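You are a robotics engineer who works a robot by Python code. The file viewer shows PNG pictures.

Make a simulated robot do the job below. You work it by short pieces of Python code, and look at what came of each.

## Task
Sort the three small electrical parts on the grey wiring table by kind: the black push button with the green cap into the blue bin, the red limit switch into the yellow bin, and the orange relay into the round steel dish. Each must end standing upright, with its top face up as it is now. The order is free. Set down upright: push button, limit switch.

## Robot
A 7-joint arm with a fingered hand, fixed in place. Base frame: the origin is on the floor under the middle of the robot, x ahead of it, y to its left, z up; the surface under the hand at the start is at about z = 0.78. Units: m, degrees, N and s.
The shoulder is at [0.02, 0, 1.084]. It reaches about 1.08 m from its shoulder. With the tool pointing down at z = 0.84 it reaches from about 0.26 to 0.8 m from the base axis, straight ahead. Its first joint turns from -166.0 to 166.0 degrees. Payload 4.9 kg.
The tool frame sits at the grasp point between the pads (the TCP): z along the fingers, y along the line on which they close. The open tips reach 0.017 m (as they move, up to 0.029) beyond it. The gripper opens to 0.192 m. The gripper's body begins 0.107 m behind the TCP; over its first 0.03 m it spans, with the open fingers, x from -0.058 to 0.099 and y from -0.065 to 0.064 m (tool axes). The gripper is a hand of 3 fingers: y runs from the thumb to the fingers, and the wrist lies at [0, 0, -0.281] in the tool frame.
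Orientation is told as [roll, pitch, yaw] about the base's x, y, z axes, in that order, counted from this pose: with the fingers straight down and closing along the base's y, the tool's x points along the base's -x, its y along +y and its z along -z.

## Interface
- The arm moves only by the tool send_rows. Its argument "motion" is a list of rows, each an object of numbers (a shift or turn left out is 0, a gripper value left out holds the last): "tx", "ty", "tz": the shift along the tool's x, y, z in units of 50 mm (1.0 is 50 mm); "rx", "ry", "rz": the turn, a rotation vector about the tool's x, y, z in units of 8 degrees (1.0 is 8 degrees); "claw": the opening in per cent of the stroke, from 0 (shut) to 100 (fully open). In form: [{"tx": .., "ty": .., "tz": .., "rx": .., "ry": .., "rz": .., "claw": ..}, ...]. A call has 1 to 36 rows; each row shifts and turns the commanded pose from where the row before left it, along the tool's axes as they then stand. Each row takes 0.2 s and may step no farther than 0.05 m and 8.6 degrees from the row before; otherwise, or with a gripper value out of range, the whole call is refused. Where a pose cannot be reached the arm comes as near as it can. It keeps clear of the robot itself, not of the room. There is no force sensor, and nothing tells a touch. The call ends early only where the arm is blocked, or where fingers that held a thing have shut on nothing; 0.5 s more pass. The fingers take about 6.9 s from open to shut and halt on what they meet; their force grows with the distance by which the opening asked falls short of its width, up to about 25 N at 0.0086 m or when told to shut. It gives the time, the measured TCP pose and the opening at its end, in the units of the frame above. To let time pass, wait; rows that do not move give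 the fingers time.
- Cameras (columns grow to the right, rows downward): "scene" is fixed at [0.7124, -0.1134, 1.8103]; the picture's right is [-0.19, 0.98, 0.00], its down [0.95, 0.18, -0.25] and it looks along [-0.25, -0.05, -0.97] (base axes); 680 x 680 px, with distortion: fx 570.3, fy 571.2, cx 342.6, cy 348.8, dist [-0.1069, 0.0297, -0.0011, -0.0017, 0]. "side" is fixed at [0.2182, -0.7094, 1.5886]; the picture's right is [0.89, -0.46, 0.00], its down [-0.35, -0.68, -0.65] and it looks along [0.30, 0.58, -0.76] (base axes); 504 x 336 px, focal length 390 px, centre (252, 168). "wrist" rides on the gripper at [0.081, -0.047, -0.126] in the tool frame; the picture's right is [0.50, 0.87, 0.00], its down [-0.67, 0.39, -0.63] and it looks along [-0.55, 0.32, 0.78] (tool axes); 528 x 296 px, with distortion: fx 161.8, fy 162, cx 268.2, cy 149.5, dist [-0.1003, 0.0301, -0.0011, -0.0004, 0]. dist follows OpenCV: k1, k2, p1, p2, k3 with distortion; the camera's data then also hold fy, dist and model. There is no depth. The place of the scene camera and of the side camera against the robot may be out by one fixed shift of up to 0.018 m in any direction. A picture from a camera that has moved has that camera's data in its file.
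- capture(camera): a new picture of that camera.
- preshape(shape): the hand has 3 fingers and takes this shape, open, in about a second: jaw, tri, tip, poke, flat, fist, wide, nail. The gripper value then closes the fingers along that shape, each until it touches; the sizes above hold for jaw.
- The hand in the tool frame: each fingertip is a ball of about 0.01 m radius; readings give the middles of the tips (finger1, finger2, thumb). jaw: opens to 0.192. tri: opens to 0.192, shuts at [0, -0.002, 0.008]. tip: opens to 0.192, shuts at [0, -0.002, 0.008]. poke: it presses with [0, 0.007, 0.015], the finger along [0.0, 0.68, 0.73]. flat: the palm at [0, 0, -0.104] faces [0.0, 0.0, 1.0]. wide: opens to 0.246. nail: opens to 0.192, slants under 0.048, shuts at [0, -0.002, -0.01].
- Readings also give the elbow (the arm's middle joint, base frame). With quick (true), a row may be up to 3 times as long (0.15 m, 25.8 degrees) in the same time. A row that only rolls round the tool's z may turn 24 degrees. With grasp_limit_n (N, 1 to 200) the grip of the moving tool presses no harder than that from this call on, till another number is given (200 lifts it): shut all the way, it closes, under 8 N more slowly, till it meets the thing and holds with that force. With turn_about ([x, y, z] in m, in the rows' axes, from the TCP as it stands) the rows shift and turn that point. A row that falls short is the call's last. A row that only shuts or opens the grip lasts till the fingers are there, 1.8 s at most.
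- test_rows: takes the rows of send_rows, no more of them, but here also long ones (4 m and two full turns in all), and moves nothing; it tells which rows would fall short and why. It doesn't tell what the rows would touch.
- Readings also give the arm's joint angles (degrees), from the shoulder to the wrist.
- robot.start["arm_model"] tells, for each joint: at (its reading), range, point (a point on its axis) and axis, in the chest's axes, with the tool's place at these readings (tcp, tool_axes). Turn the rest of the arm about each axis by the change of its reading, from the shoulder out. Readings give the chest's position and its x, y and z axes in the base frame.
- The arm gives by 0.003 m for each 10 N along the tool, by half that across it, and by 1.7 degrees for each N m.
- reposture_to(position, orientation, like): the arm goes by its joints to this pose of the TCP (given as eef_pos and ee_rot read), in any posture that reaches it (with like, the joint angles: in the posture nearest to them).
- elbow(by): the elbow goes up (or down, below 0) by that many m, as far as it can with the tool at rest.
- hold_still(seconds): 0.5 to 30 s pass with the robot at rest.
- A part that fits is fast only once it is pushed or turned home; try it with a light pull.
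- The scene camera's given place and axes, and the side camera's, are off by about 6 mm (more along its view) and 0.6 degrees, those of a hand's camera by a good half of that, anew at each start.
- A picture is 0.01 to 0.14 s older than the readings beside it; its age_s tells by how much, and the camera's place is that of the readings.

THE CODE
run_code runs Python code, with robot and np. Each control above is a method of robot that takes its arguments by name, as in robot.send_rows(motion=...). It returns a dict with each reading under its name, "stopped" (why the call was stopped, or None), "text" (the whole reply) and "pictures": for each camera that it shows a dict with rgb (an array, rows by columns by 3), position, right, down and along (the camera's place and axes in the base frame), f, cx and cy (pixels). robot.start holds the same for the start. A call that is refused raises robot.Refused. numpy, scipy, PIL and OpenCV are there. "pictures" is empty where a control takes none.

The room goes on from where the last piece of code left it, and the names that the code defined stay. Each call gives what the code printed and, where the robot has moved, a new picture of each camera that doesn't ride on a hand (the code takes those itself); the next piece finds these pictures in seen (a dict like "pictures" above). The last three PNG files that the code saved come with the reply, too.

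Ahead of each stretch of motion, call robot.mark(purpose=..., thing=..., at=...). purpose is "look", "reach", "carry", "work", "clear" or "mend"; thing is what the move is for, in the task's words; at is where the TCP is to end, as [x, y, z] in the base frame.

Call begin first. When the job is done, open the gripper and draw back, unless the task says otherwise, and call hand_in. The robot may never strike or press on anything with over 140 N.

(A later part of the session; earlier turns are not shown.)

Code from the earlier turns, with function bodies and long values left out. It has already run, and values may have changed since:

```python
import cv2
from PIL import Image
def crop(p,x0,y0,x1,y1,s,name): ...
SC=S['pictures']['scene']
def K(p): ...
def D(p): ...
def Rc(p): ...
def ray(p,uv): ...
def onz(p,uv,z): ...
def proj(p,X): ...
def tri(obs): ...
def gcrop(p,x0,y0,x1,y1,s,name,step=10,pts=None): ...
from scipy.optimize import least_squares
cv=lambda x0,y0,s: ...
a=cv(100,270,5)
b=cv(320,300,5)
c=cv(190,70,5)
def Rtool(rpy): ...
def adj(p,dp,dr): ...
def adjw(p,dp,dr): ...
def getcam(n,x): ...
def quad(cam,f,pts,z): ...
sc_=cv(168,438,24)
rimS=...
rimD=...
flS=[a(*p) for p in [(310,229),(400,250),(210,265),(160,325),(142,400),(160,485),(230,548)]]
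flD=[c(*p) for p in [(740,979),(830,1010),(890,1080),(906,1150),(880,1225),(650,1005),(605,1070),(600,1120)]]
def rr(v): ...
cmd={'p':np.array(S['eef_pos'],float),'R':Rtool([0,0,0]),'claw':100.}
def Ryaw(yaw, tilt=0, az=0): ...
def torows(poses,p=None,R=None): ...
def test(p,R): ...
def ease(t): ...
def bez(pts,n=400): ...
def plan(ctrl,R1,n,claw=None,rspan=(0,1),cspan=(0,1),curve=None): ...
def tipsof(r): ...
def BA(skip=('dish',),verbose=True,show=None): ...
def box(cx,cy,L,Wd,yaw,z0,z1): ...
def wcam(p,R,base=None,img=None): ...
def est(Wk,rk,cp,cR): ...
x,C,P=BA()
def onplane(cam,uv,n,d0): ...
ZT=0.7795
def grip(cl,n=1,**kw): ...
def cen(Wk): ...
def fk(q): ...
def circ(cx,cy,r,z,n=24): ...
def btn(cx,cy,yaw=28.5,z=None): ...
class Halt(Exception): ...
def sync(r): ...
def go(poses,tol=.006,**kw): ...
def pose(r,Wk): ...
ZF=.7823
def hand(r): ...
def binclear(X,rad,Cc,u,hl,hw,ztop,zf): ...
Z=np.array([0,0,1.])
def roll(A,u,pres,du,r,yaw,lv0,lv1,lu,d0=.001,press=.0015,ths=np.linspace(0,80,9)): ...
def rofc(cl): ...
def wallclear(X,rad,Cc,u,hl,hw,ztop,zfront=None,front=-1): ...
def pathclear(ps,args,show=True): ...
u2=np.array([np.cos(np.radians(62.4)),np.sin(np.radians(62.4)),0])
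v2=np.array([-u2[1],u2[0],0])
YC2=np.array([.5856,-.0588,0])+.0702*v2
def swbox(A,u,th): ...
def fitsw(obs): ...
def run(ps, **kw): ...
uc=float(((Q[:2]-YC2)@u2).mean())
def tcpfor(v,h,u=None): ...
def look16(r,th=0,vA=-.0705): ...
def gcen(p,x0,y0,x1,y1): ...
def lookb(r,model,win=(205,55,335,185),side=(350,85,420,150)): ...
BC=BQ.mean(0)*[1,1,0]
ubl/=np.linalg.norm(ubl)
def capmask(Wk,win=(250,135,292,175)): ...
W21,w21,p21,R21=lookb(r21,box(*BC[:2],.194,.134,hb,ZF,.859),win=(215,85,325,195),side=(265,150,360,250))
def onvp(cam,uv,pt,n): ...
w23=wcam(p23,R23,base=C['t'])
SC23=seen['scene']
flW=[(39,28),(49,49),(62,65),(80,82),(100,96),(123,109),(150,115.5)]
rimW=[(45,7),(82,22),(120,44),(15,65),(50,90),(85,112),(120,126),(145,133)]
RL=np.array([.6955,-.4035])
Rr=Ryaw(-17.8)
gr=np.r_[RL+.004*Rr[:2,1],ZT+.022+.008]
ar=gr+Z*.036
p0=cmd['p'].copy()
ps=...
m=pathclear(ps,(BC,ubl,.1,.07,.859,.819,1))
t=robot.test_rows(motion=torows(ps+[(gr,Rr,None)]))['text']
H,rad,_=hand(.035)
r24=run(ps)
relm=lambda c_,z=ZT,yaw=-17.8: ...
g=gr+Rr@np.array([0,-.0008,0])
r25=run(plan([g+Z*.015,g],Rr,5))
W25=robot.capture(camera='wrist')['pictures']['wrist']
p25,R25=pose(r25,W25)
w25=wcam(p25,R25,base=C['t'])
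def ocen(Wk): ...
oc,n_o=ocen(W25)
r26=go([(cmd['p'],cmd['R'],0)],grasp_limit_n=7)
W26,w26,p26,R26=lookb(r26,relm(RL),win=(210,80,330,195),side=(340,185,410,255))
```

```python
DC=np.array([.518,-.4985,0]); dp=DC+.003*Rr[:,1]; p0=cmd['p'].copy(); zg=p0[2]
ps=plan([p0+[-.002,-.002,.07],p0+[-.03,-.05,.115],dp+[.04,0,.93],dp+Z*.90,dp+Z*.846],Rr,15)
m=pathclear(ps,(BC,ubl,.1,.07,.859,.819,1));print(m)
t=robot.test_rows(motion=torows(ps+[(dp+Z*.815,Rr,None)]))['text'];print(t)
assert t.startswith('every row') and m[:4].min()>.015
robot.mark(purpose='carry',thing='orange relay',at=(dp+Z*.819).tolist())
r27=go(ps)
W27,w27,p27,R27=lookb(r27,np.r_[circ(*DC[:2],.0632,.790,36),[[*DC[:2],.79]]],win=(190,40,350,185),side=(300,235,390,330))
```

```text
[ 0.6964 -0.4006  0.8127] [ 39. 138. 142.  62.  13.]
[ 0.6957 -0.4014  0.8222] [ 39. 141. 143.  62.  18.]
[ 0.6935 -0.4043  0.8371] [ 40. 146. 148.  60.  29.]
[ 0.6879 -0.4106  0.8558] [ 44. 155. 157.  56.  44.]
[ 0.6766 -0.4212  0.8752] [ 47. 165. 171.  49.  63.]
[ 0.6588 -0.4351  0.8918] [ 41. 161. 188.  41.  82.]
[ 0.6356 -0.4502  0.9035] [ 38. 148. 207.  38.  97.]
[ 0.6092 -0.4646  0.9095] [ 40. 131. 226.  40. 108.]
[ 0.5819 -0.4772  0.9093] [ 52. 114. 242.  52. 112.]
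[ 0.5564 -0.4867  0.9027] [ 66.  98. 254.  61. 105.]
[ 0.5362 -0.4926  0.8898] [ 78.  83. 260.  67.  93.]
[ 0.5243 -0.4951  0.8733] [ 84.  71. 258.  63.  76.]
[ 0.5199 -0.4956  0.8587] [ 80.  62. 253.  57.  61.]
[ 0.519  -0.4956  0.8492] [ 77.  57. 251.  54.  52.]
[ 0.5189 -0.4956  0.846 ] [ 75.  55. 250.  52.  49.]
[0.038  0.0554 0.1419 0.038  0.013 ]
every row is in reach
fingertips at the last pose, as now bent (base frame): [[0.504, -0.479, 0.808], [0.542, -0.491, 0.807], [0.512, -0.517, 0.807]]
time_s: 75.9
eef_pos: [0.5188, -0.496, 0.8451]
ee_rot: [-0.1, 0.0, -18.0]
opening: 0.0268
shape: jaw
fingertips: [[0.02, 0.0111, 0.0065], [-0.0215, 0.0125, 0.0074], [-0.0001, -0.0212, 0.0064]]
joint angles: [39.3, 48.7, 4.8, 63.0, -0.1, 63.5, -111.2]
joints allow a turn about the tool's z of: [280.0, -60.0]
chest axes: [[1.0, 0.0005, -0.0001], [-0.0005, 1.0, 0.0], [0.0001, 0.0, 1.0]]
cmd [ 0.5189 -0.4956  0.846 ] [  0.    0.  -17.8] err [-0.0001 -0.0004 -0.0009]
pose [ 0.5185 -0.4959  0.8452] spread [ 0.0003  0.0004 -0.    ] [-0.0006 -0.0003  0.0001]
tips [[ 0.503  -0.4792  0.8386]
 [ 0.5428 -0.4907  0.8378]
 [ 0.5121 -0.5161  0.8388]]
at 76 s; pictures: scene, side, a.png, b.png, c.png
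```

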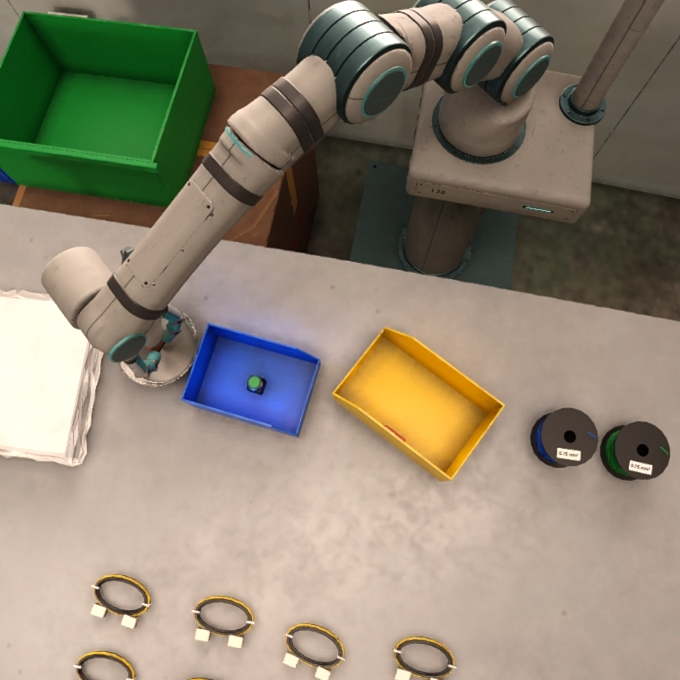

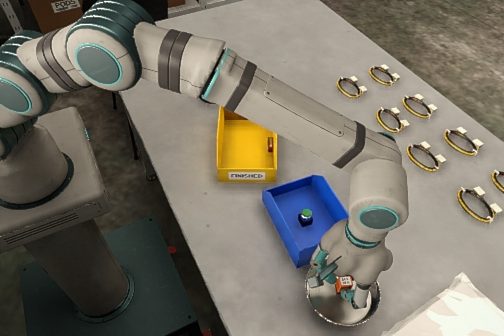

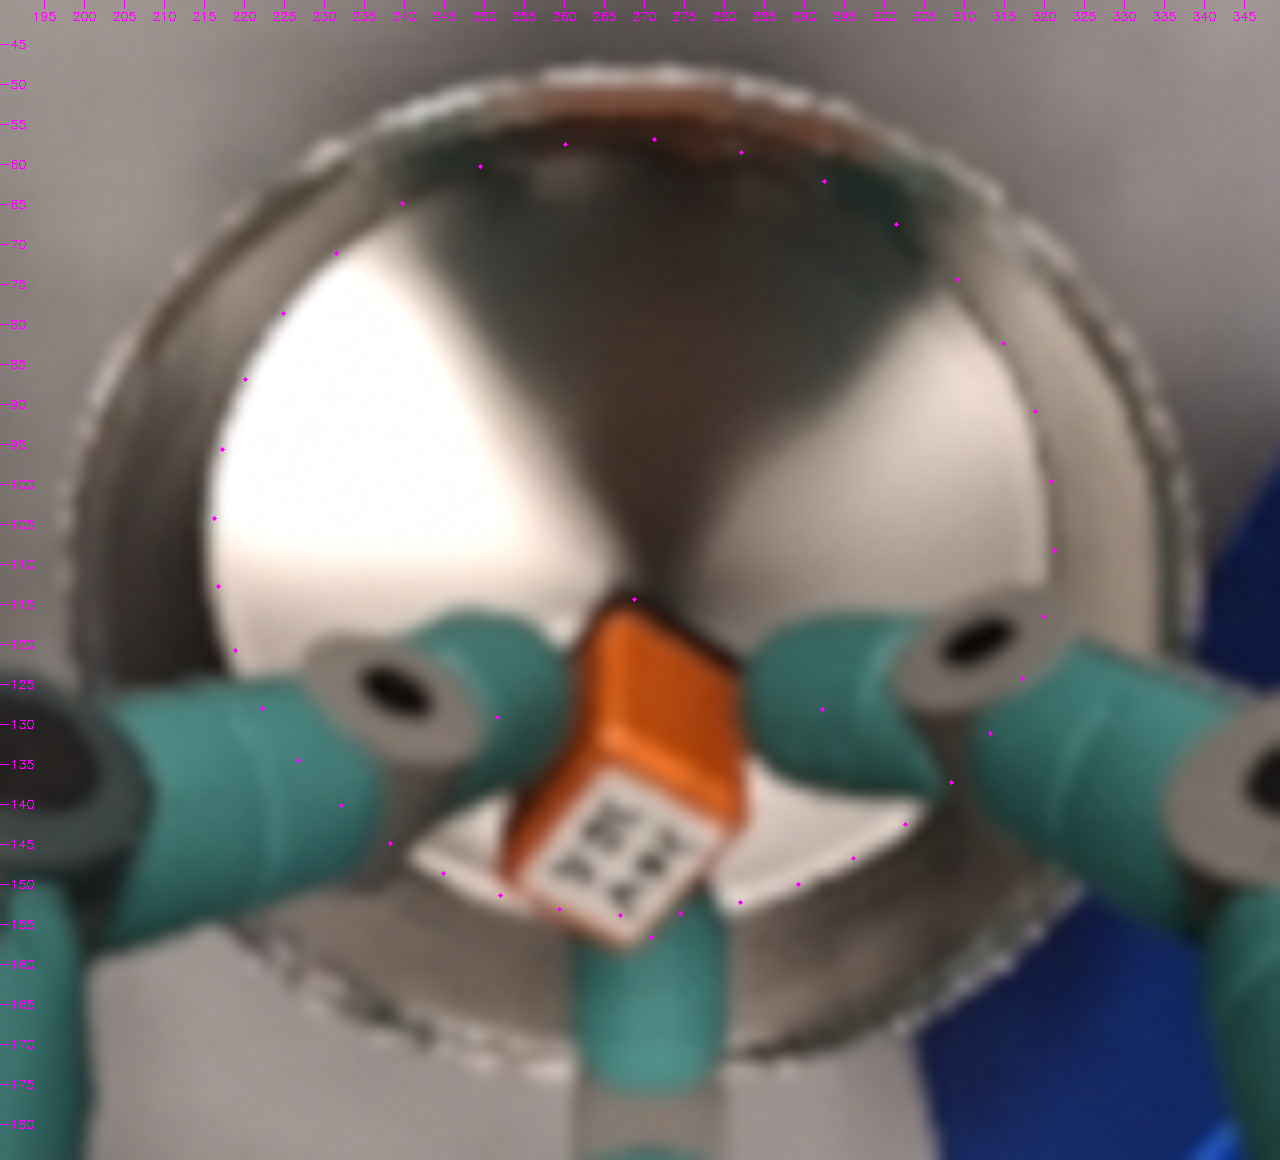

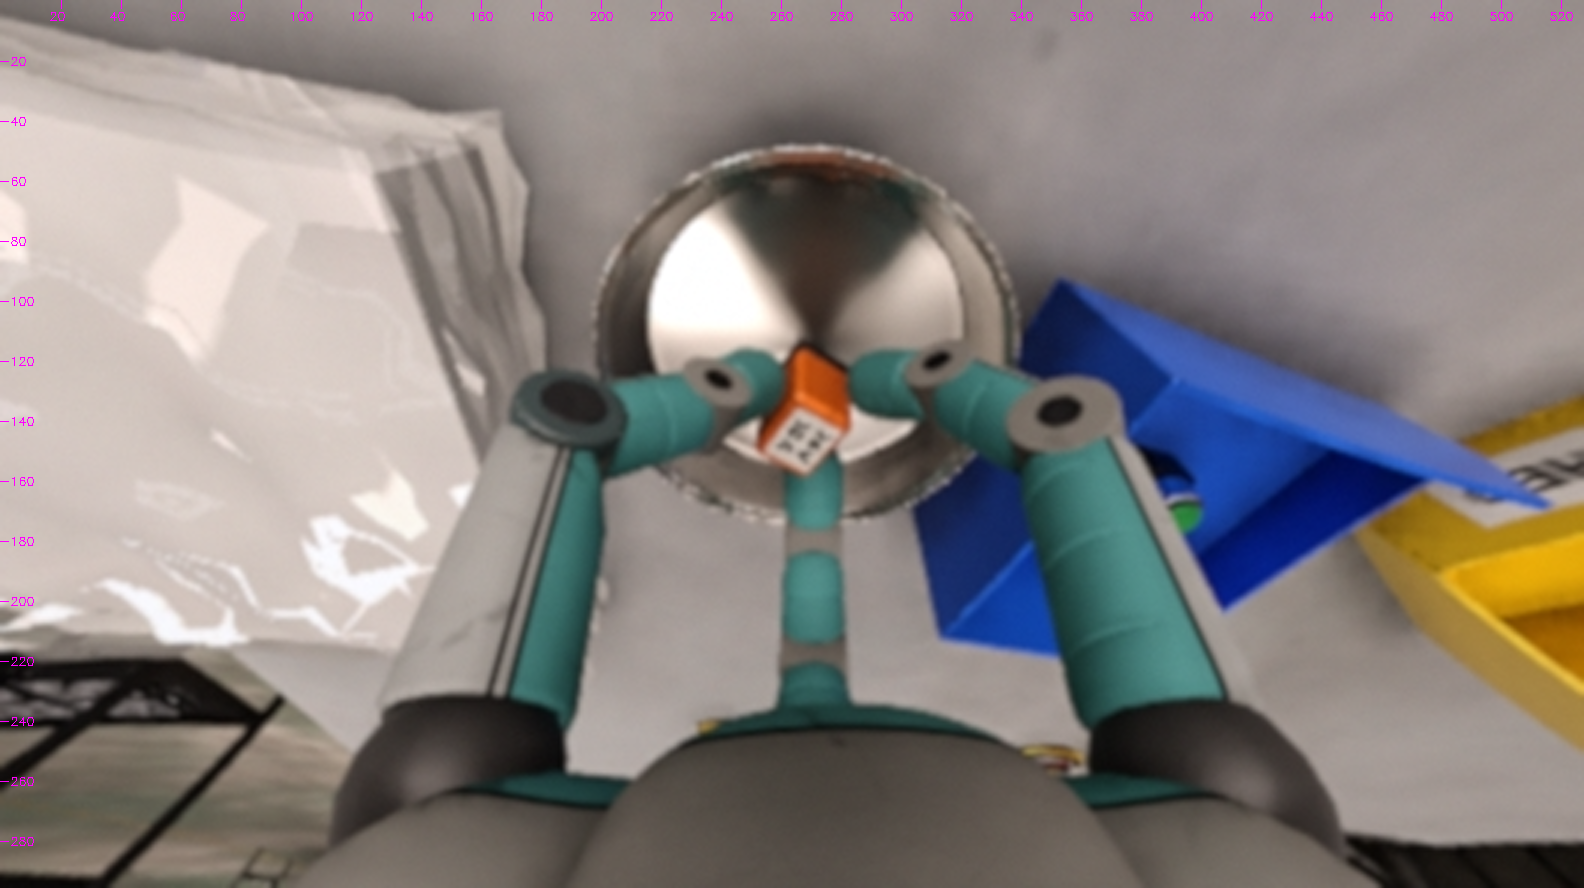

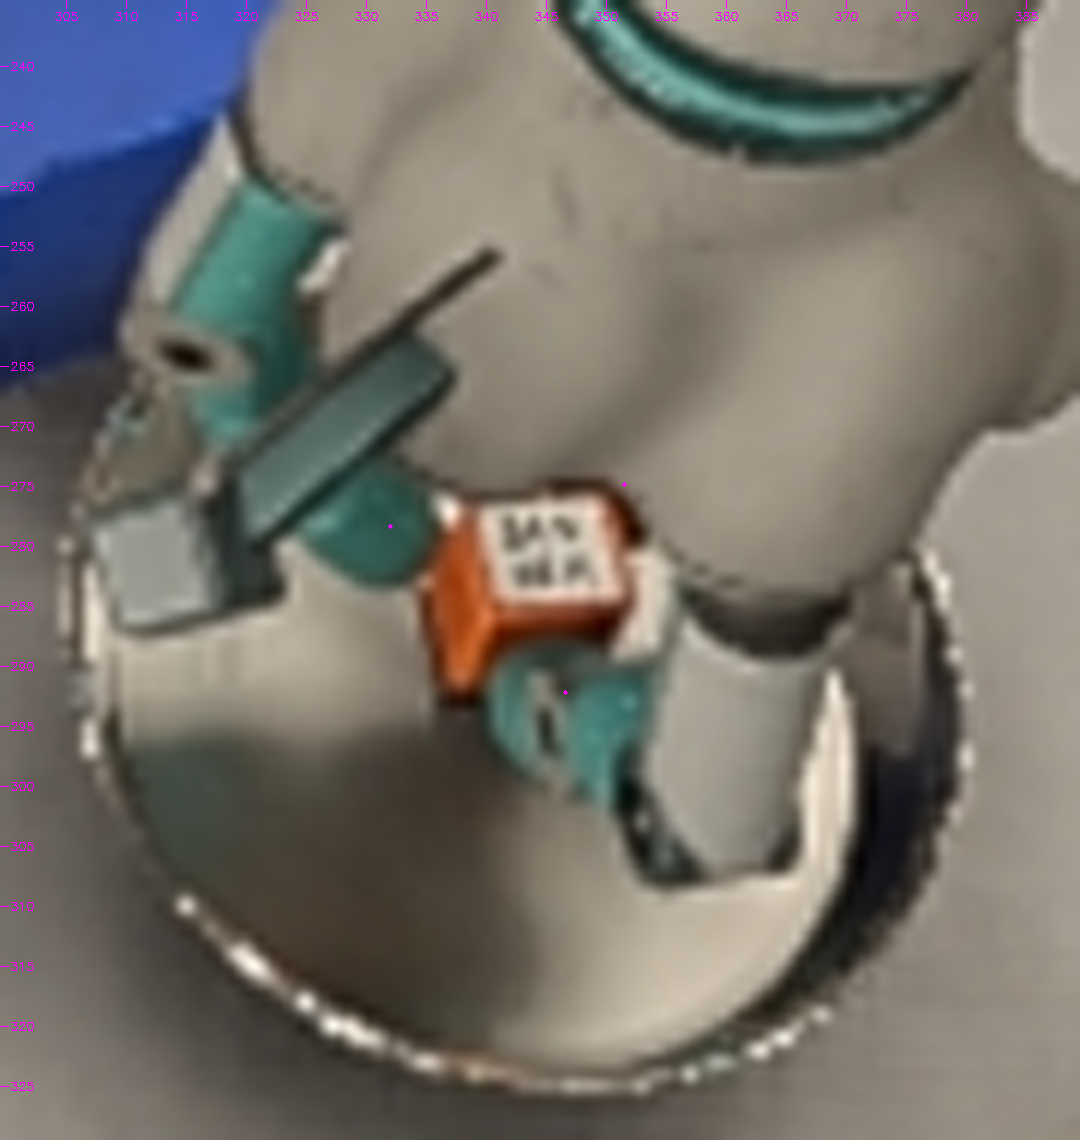

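```python
g=cmd['p'].copy(); g[2]=.8178
robot.mark(purpose='carry',thing='orange relay',at=g.tolist())
r28=go(plan([g],Rr,6))
W28,w28,p28,R28=lookb(r28,np.r_[circ(*DC[:2],.0632,.790,36),[[*DC[:2],.79]]],win=(190,40,350,185),side=(300,235,390,330))
def shift(Wa,Wb,win=(254,134,281,158)):
    x0,y0,x1,y1=win;f=lambda k:cv2.cvtColor(np.ascontiguousarray(k['rgb']),cv2.COLOR_RGB2GRAY).astype(np.float32)
    M=np.array([[1,0,x0],[0,1,y0]],np.float32)
    _,M=cv2.findTransformECC(f(Wa)[y0:y1,x0:x1],f(Wb),M,cv2.MOTION_TRANSLATION,(3,100,1e-6),None,1);return M[:,2]-[x0,y0]
lw=(259,139,275,153)
print(shift(W26,W27,lw),shift(W27,W28,lw))
```

```text
time_s: 77.3
eef_pos: [0.5196, -0.496, 0.8216]
ee_rot: [-0.4, -0.2, -18.0]
opening: 0.0274
shape: jaw
fingertips: [[0.02, 0.0111, 0.0065], [-0.0204, 0.0122, 0.0069], [-0.0001, -0.0212, 0.0064]]
joint angles: [39.2, 50.1, 5.7, 62.8, -0.2, 61.1, -111.0]
joints allow a turn about the tool's z of: [280.0, -60.0]
chest axes: [[1.0, 0.0005, 0.0], [-0.0005, 1.0, -0.0001], [0.0, 0.0001, 1.0]]
cmd [ 0.5189 -0.4956  0.8178] [  0.    0.  -17.8] err [ 0.0007 -0.0004  0.0038]
pose [ 0.5197 -0.4961  0.8208] spread [ 0.0002  0.0003 -0.0007] [-0.     -0.0004 -0.    ]
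tips [[ 0.5041 -0.4794  0.8142]
 [ 0.5429 -0.4909  0.814 ]
 [ 0.5133 -0.5164  0.8145]]
[-0.0692  0.111 ] [0.5481 0.399 ]
at 77 s; pictures: scene, side, a.png, b.png, c.png
```

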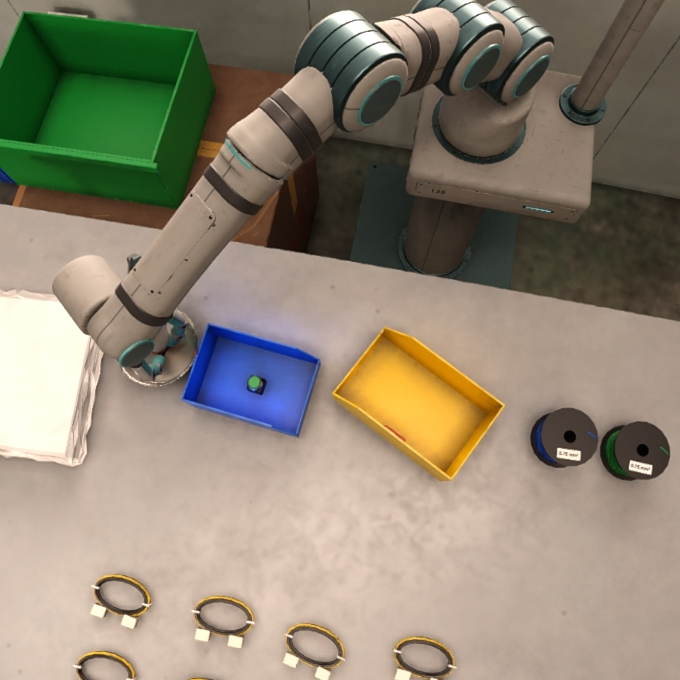

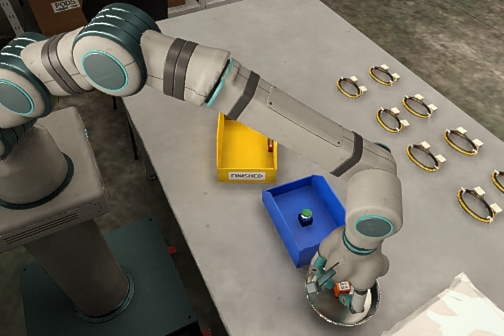

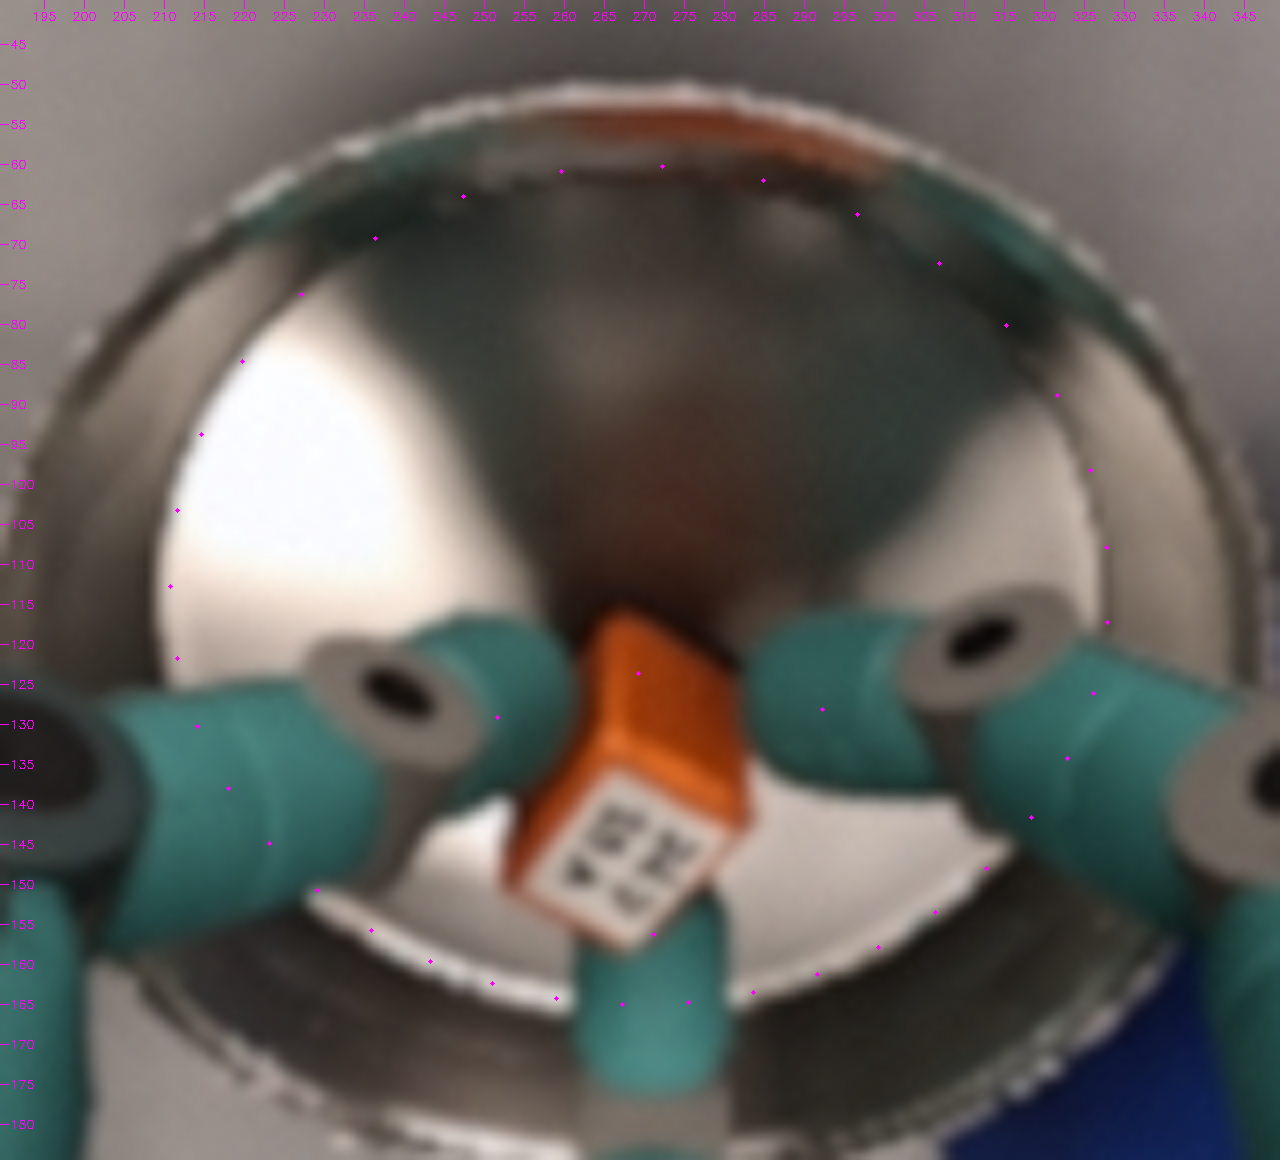

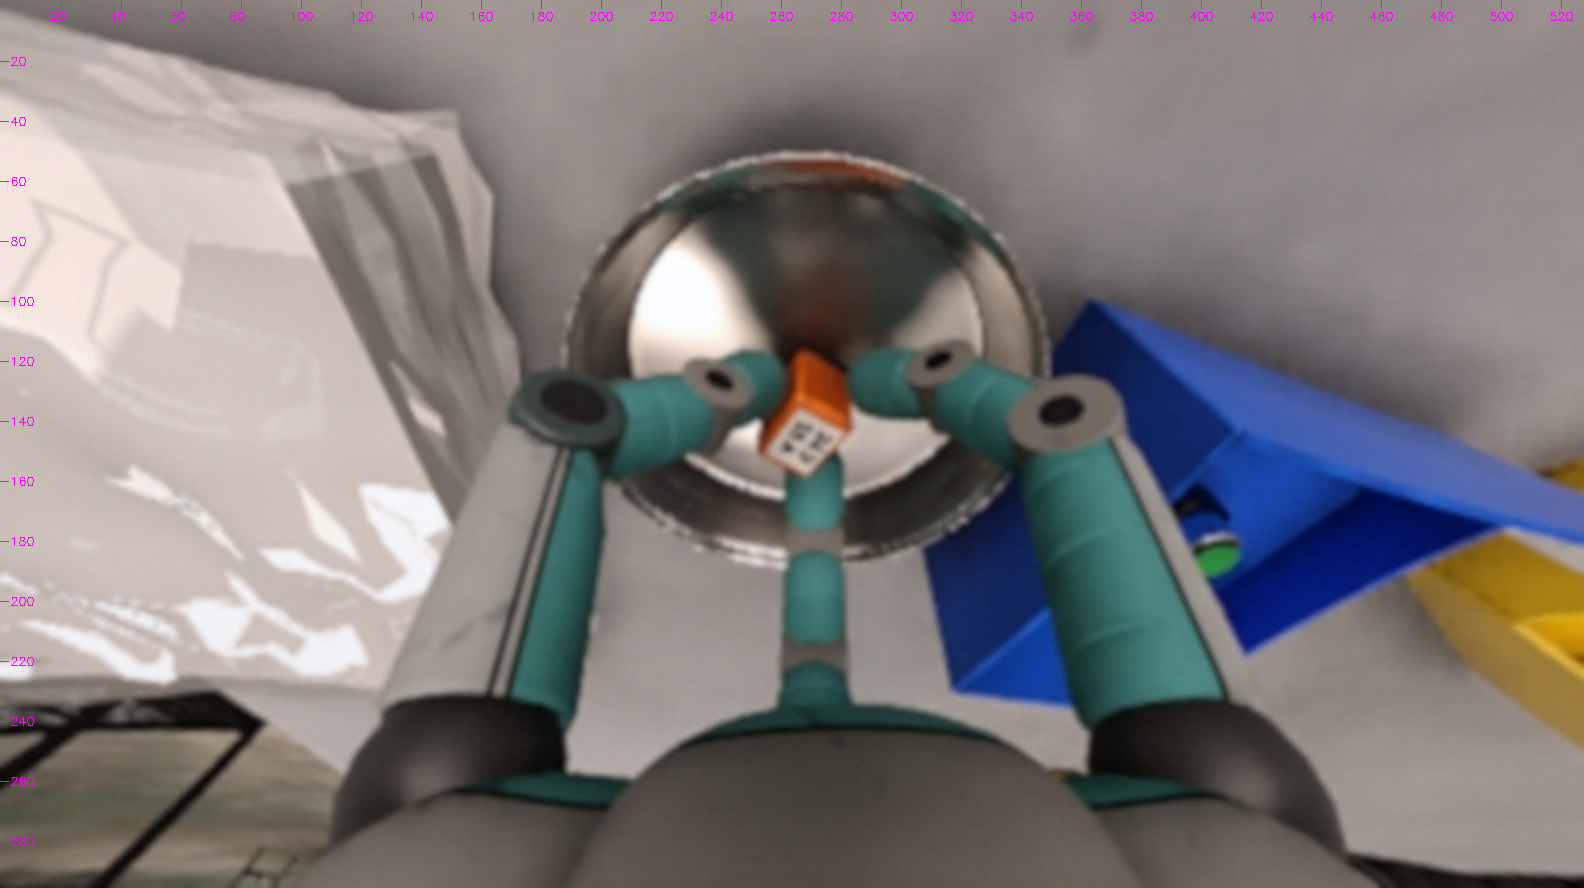

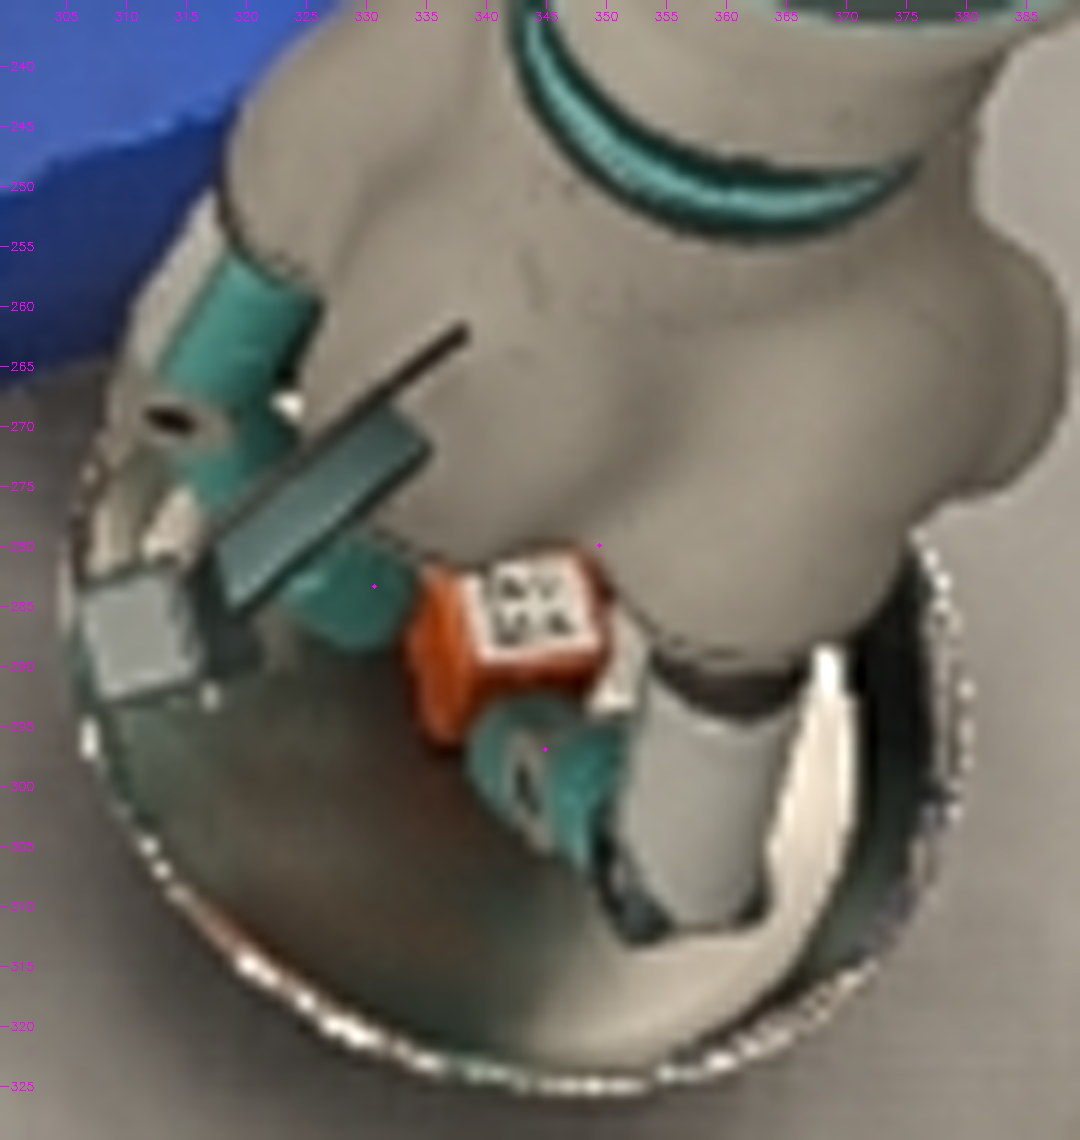

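```python
g=cmd['p']+Z*.003; fin=np.array([.46,-.44,1.02])
sv=dict(cmd); cmd['p']=g; cmd['claw']=26.
rise=plan([g+Z*.09,g+Z*.15,fin],Rr,16,claw=66,cspan=(.15,1))
m=pathclear(rise,(BC,ubl,.1,.07,.859,.819,1),show=False);print(m)
cmd.update(sv)
ps=[(g,Rr,None),(g,Rr,26)]+rise
t=robot.test_rows(motion=torows(ps))['text'];print(t)
assert t.startswith('every row') and m[:4].min()>.015
robot.mark(purpose='clear',thing='orange relay',at=fin.tolist())
r29=run(ps)
W29=robot.capture(camera='wrist')['pictures']['wrist']
SCf=robot.capture(camera='scene')['pictures']['scene'];SDf=robot.capture(camera='side')['pictures']['side']
gcrop(W29,0,0,528,296,3,'a.png',20)
gcrop(SCf,100,290,520,500,3,'b.png',20)
gcrop(SDf,200,80,400,336,4,'c.png',20)
```

```text
[0.0568 0.03   0.2302 0.0298 0.024 ]
every row is in reach
fingertips at the last pose, as now bent (base frame): [[0.445, -0.424, 1.013], [0.483, -0.435, 1.013], [0.453, -0.461, 1.013]]
time_s: 82.0
eef_pos: [0.4598, -0.4395, 1.02]
ee_rot: [-0.3, -0.1, -18.0]
opening: 0.1256
shape: jaw
fingertips: [[0.0622, 0.0375, 0.0079], [-0.0629, 0.0367, 0.0082], [-0.0002, -0.0731, 0.0074]]
joint angles: [38.7, 25.9, 3.7, 77.0, -0.2, 73.2, -110.6]
joints allow a turn about the tool's z of: [280.0, -60.0]
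chest axes: [[1.0, 0.0005, -0.0001], [-0.0005, 1.0, 0.0], [0.0001, 0.0, 1.0]]
cmd [ 0.46 -0.44  1.02] [  0.    0.  -17.8] err [-0.0002  0.0005  0.    ]
at 82 s; pictures: scene, side, a.png, b.png, c.png
```

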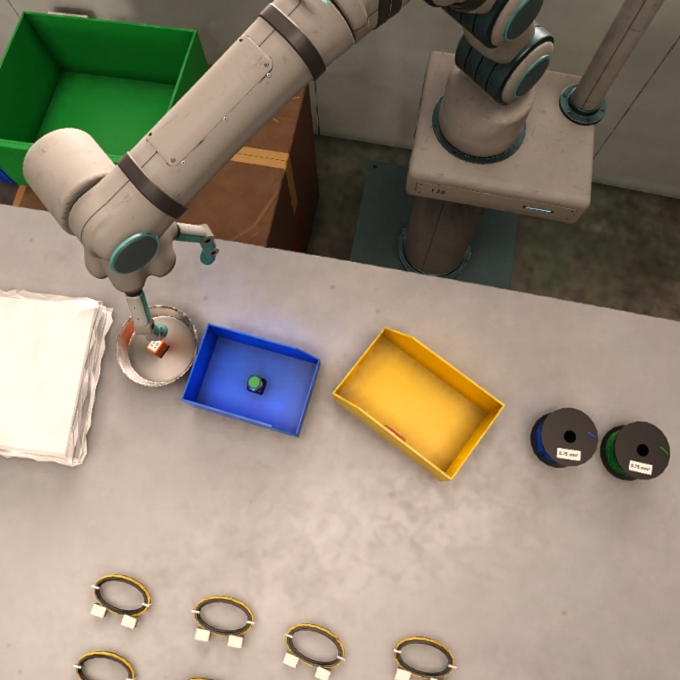

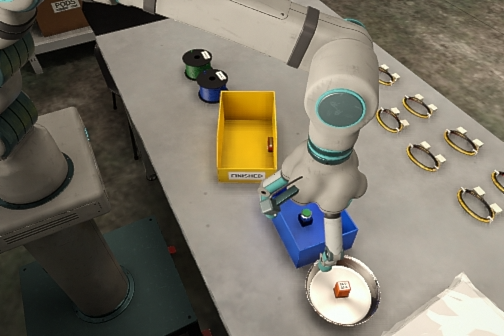

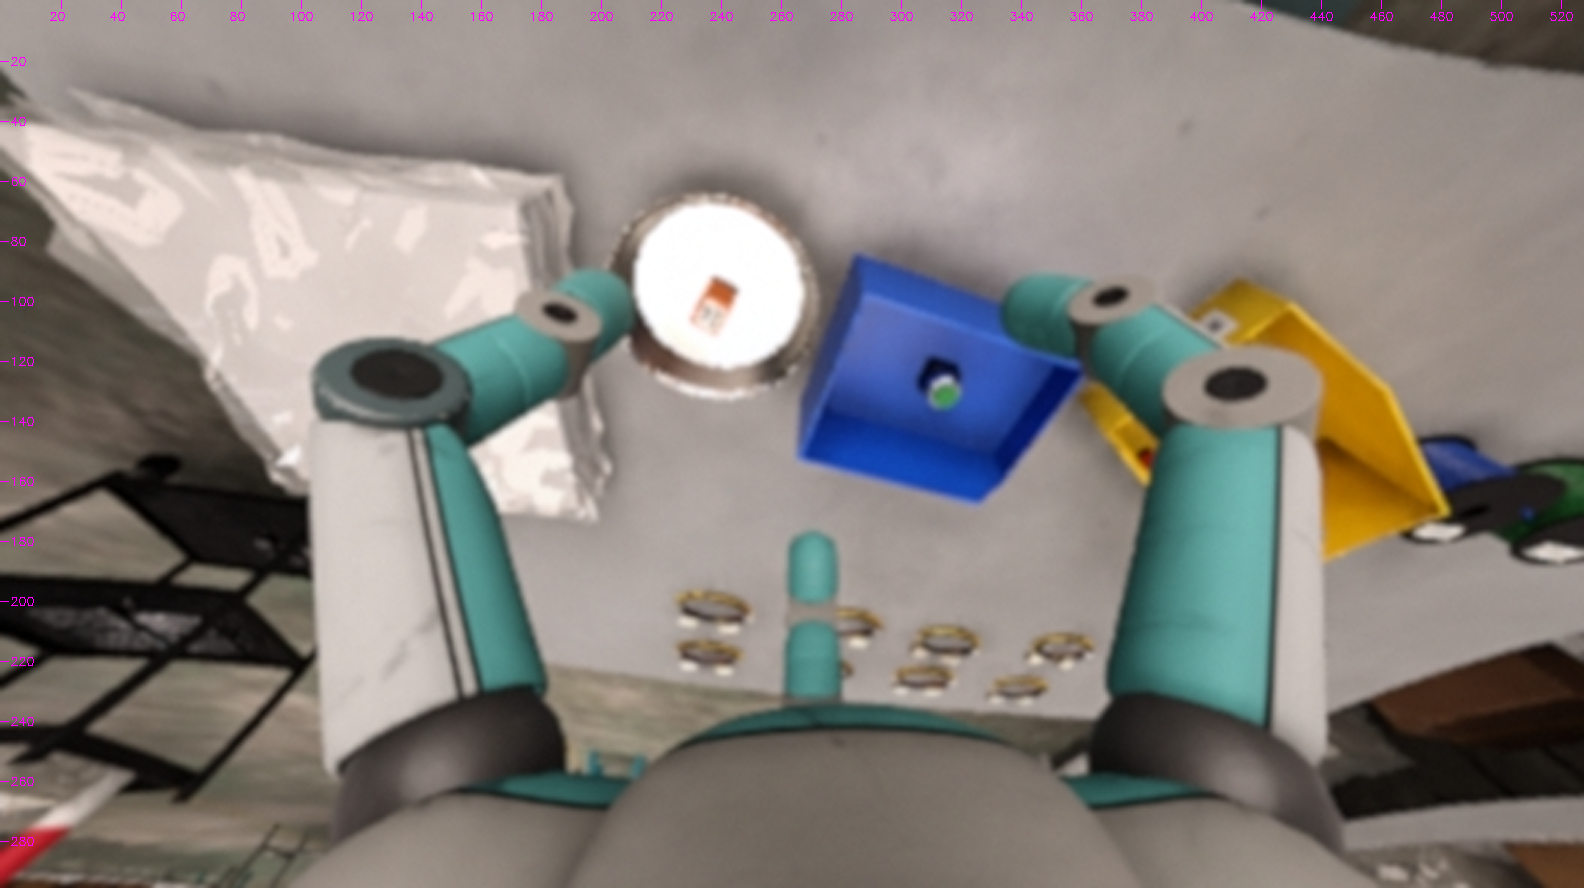

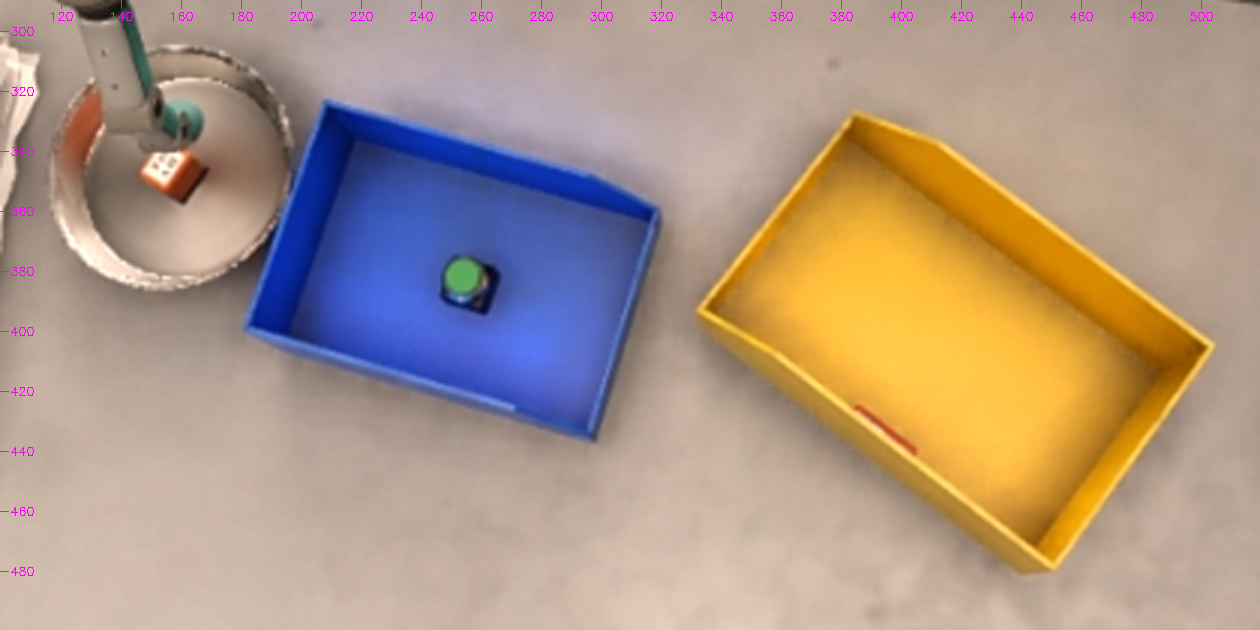

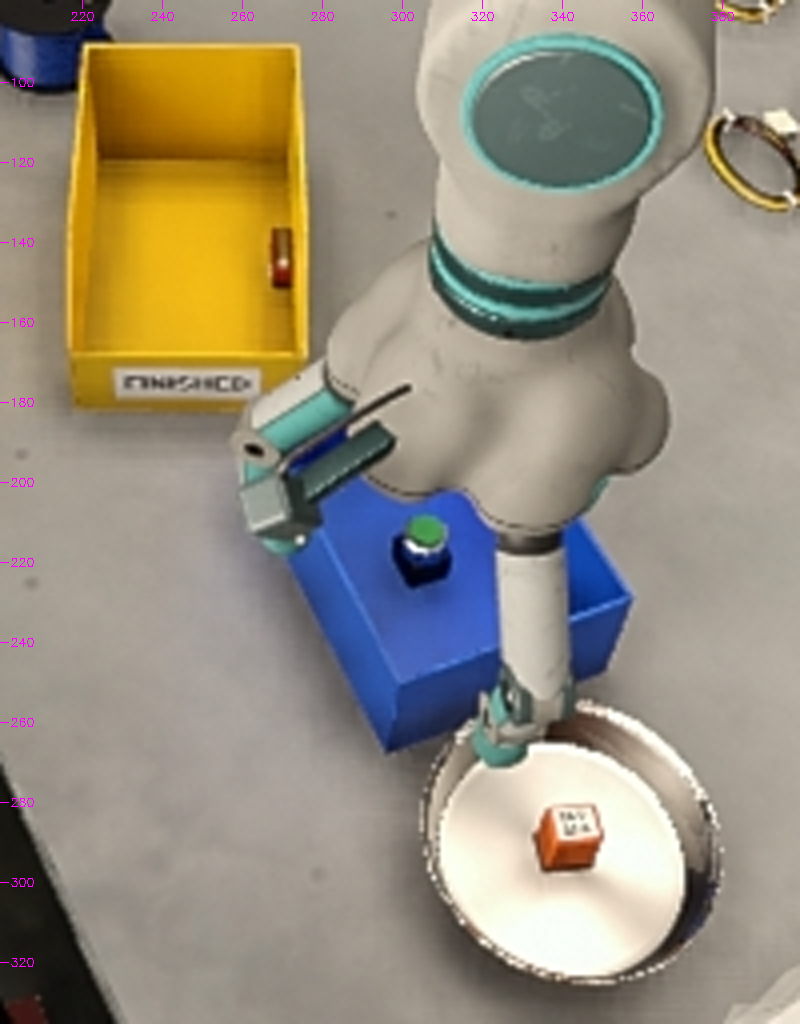

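```python
def disp(name,a_,b_,z):
    Aa=np.array([onz(C['sc'],u_,z_) for u_,z_ in zip(a_,z)]);Bb=np.array([onz(C['sc'],u_,z_) for u_,z_ in zip(b_,z)])
    h=lambda X:np.degrees(np.arctan2(*(X[1]-X[0])[1::-1]))
    print(name,'shift mm',round(np.linalg.norm((Bb-Aa).mean(0))*1000,1),'max',round(np.linalg.norm(Bb-Aa,axis=1).max()*1000,1),'turn',round(h(Bb)-h(Aa),1))
disp('yellow',[b(361,101),b(671,863)],[(384.3,326.8),(451,479.3)],(.835,.889))
disp('blue',[a(552,279),a(1022,815)],[(207.6,322.3),(297.8,434.5)],(.858,.818))
cc=cv(180,460,5)
disp('coil',[cc(563,849),cc(838,927)],[cc(545,880),cc(805,990)],(.79,.79))
A4=YC2+(uc+.002)*u2-.0685*v2+Z*ZF
gcrop(W21,420,92,490,142,15,'a.png',5,pts=proj(w21,swbox(A4,u2,90)))
gcrop(SDf,255,130,285,158,28,'b.png',5,pts=proj(C['sd'],swbox(A4,u2,90)))
Image.fromarray(np.clip(np.abs(SCf['rgb'].astype(float)-SC['rgb'])*2,0,255).astype(np.uint8)).save('c.png')
```

```text
yellow shift mm 15.0 max 18.5 turn 1.8
blue shift mm 7.4 max 10.9 turn -2.4
coil shift mm 17.2 max 22.8 turn -6.8
at 82 s; pictures: a.png, b.png, c.png
```

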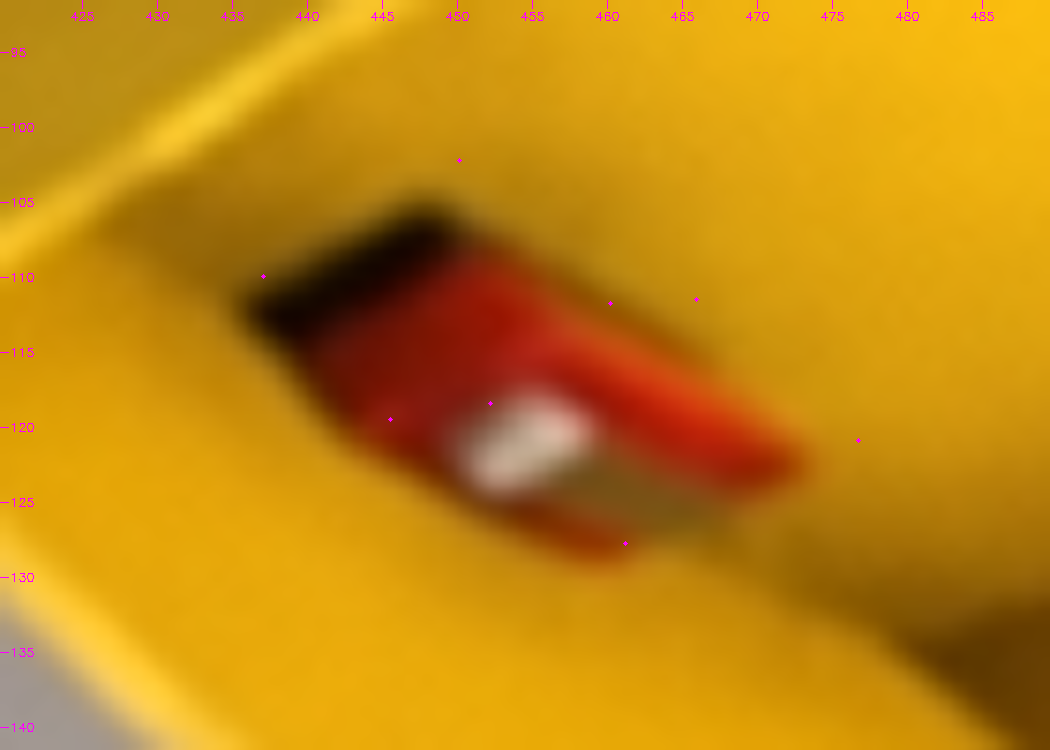

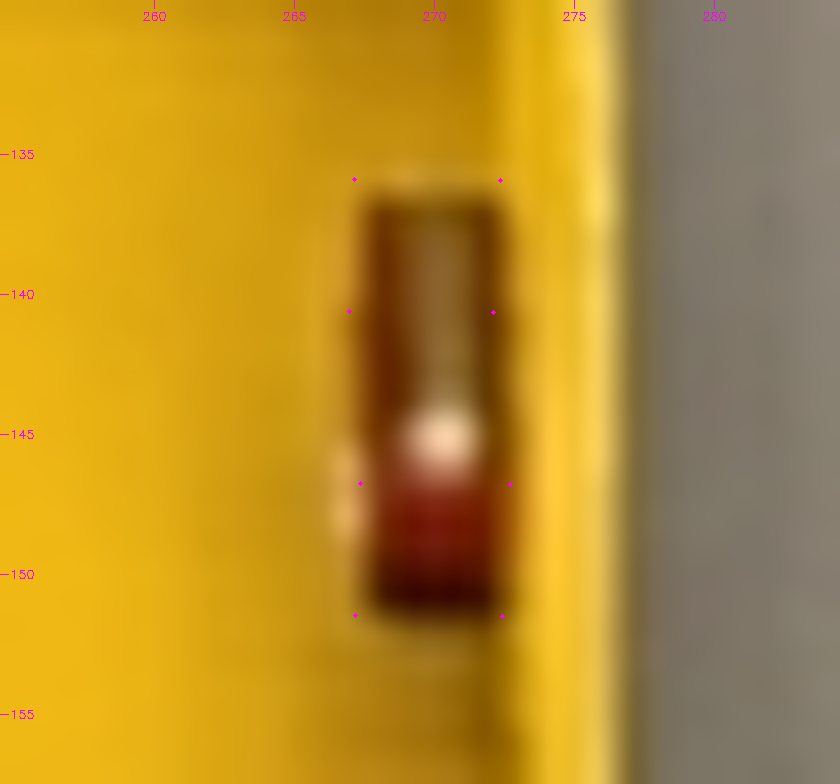

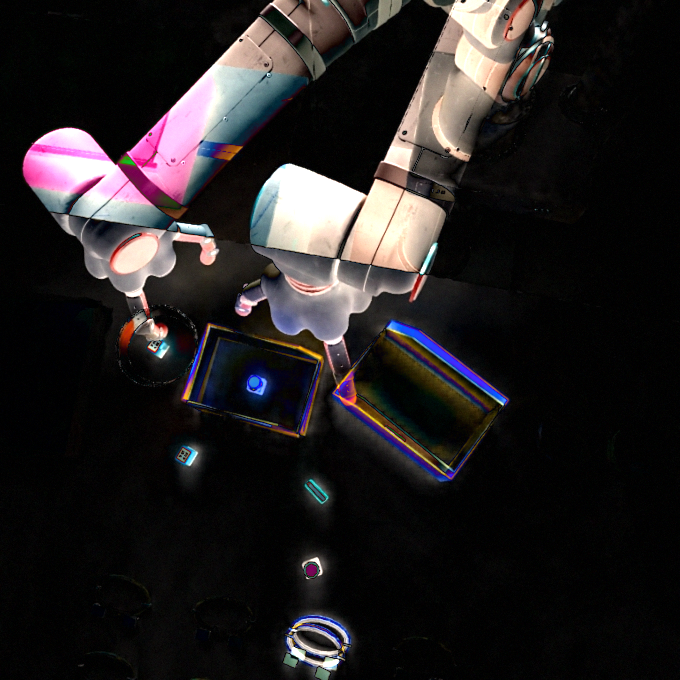

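Request:
hand_in()

```text
Handed in.
```

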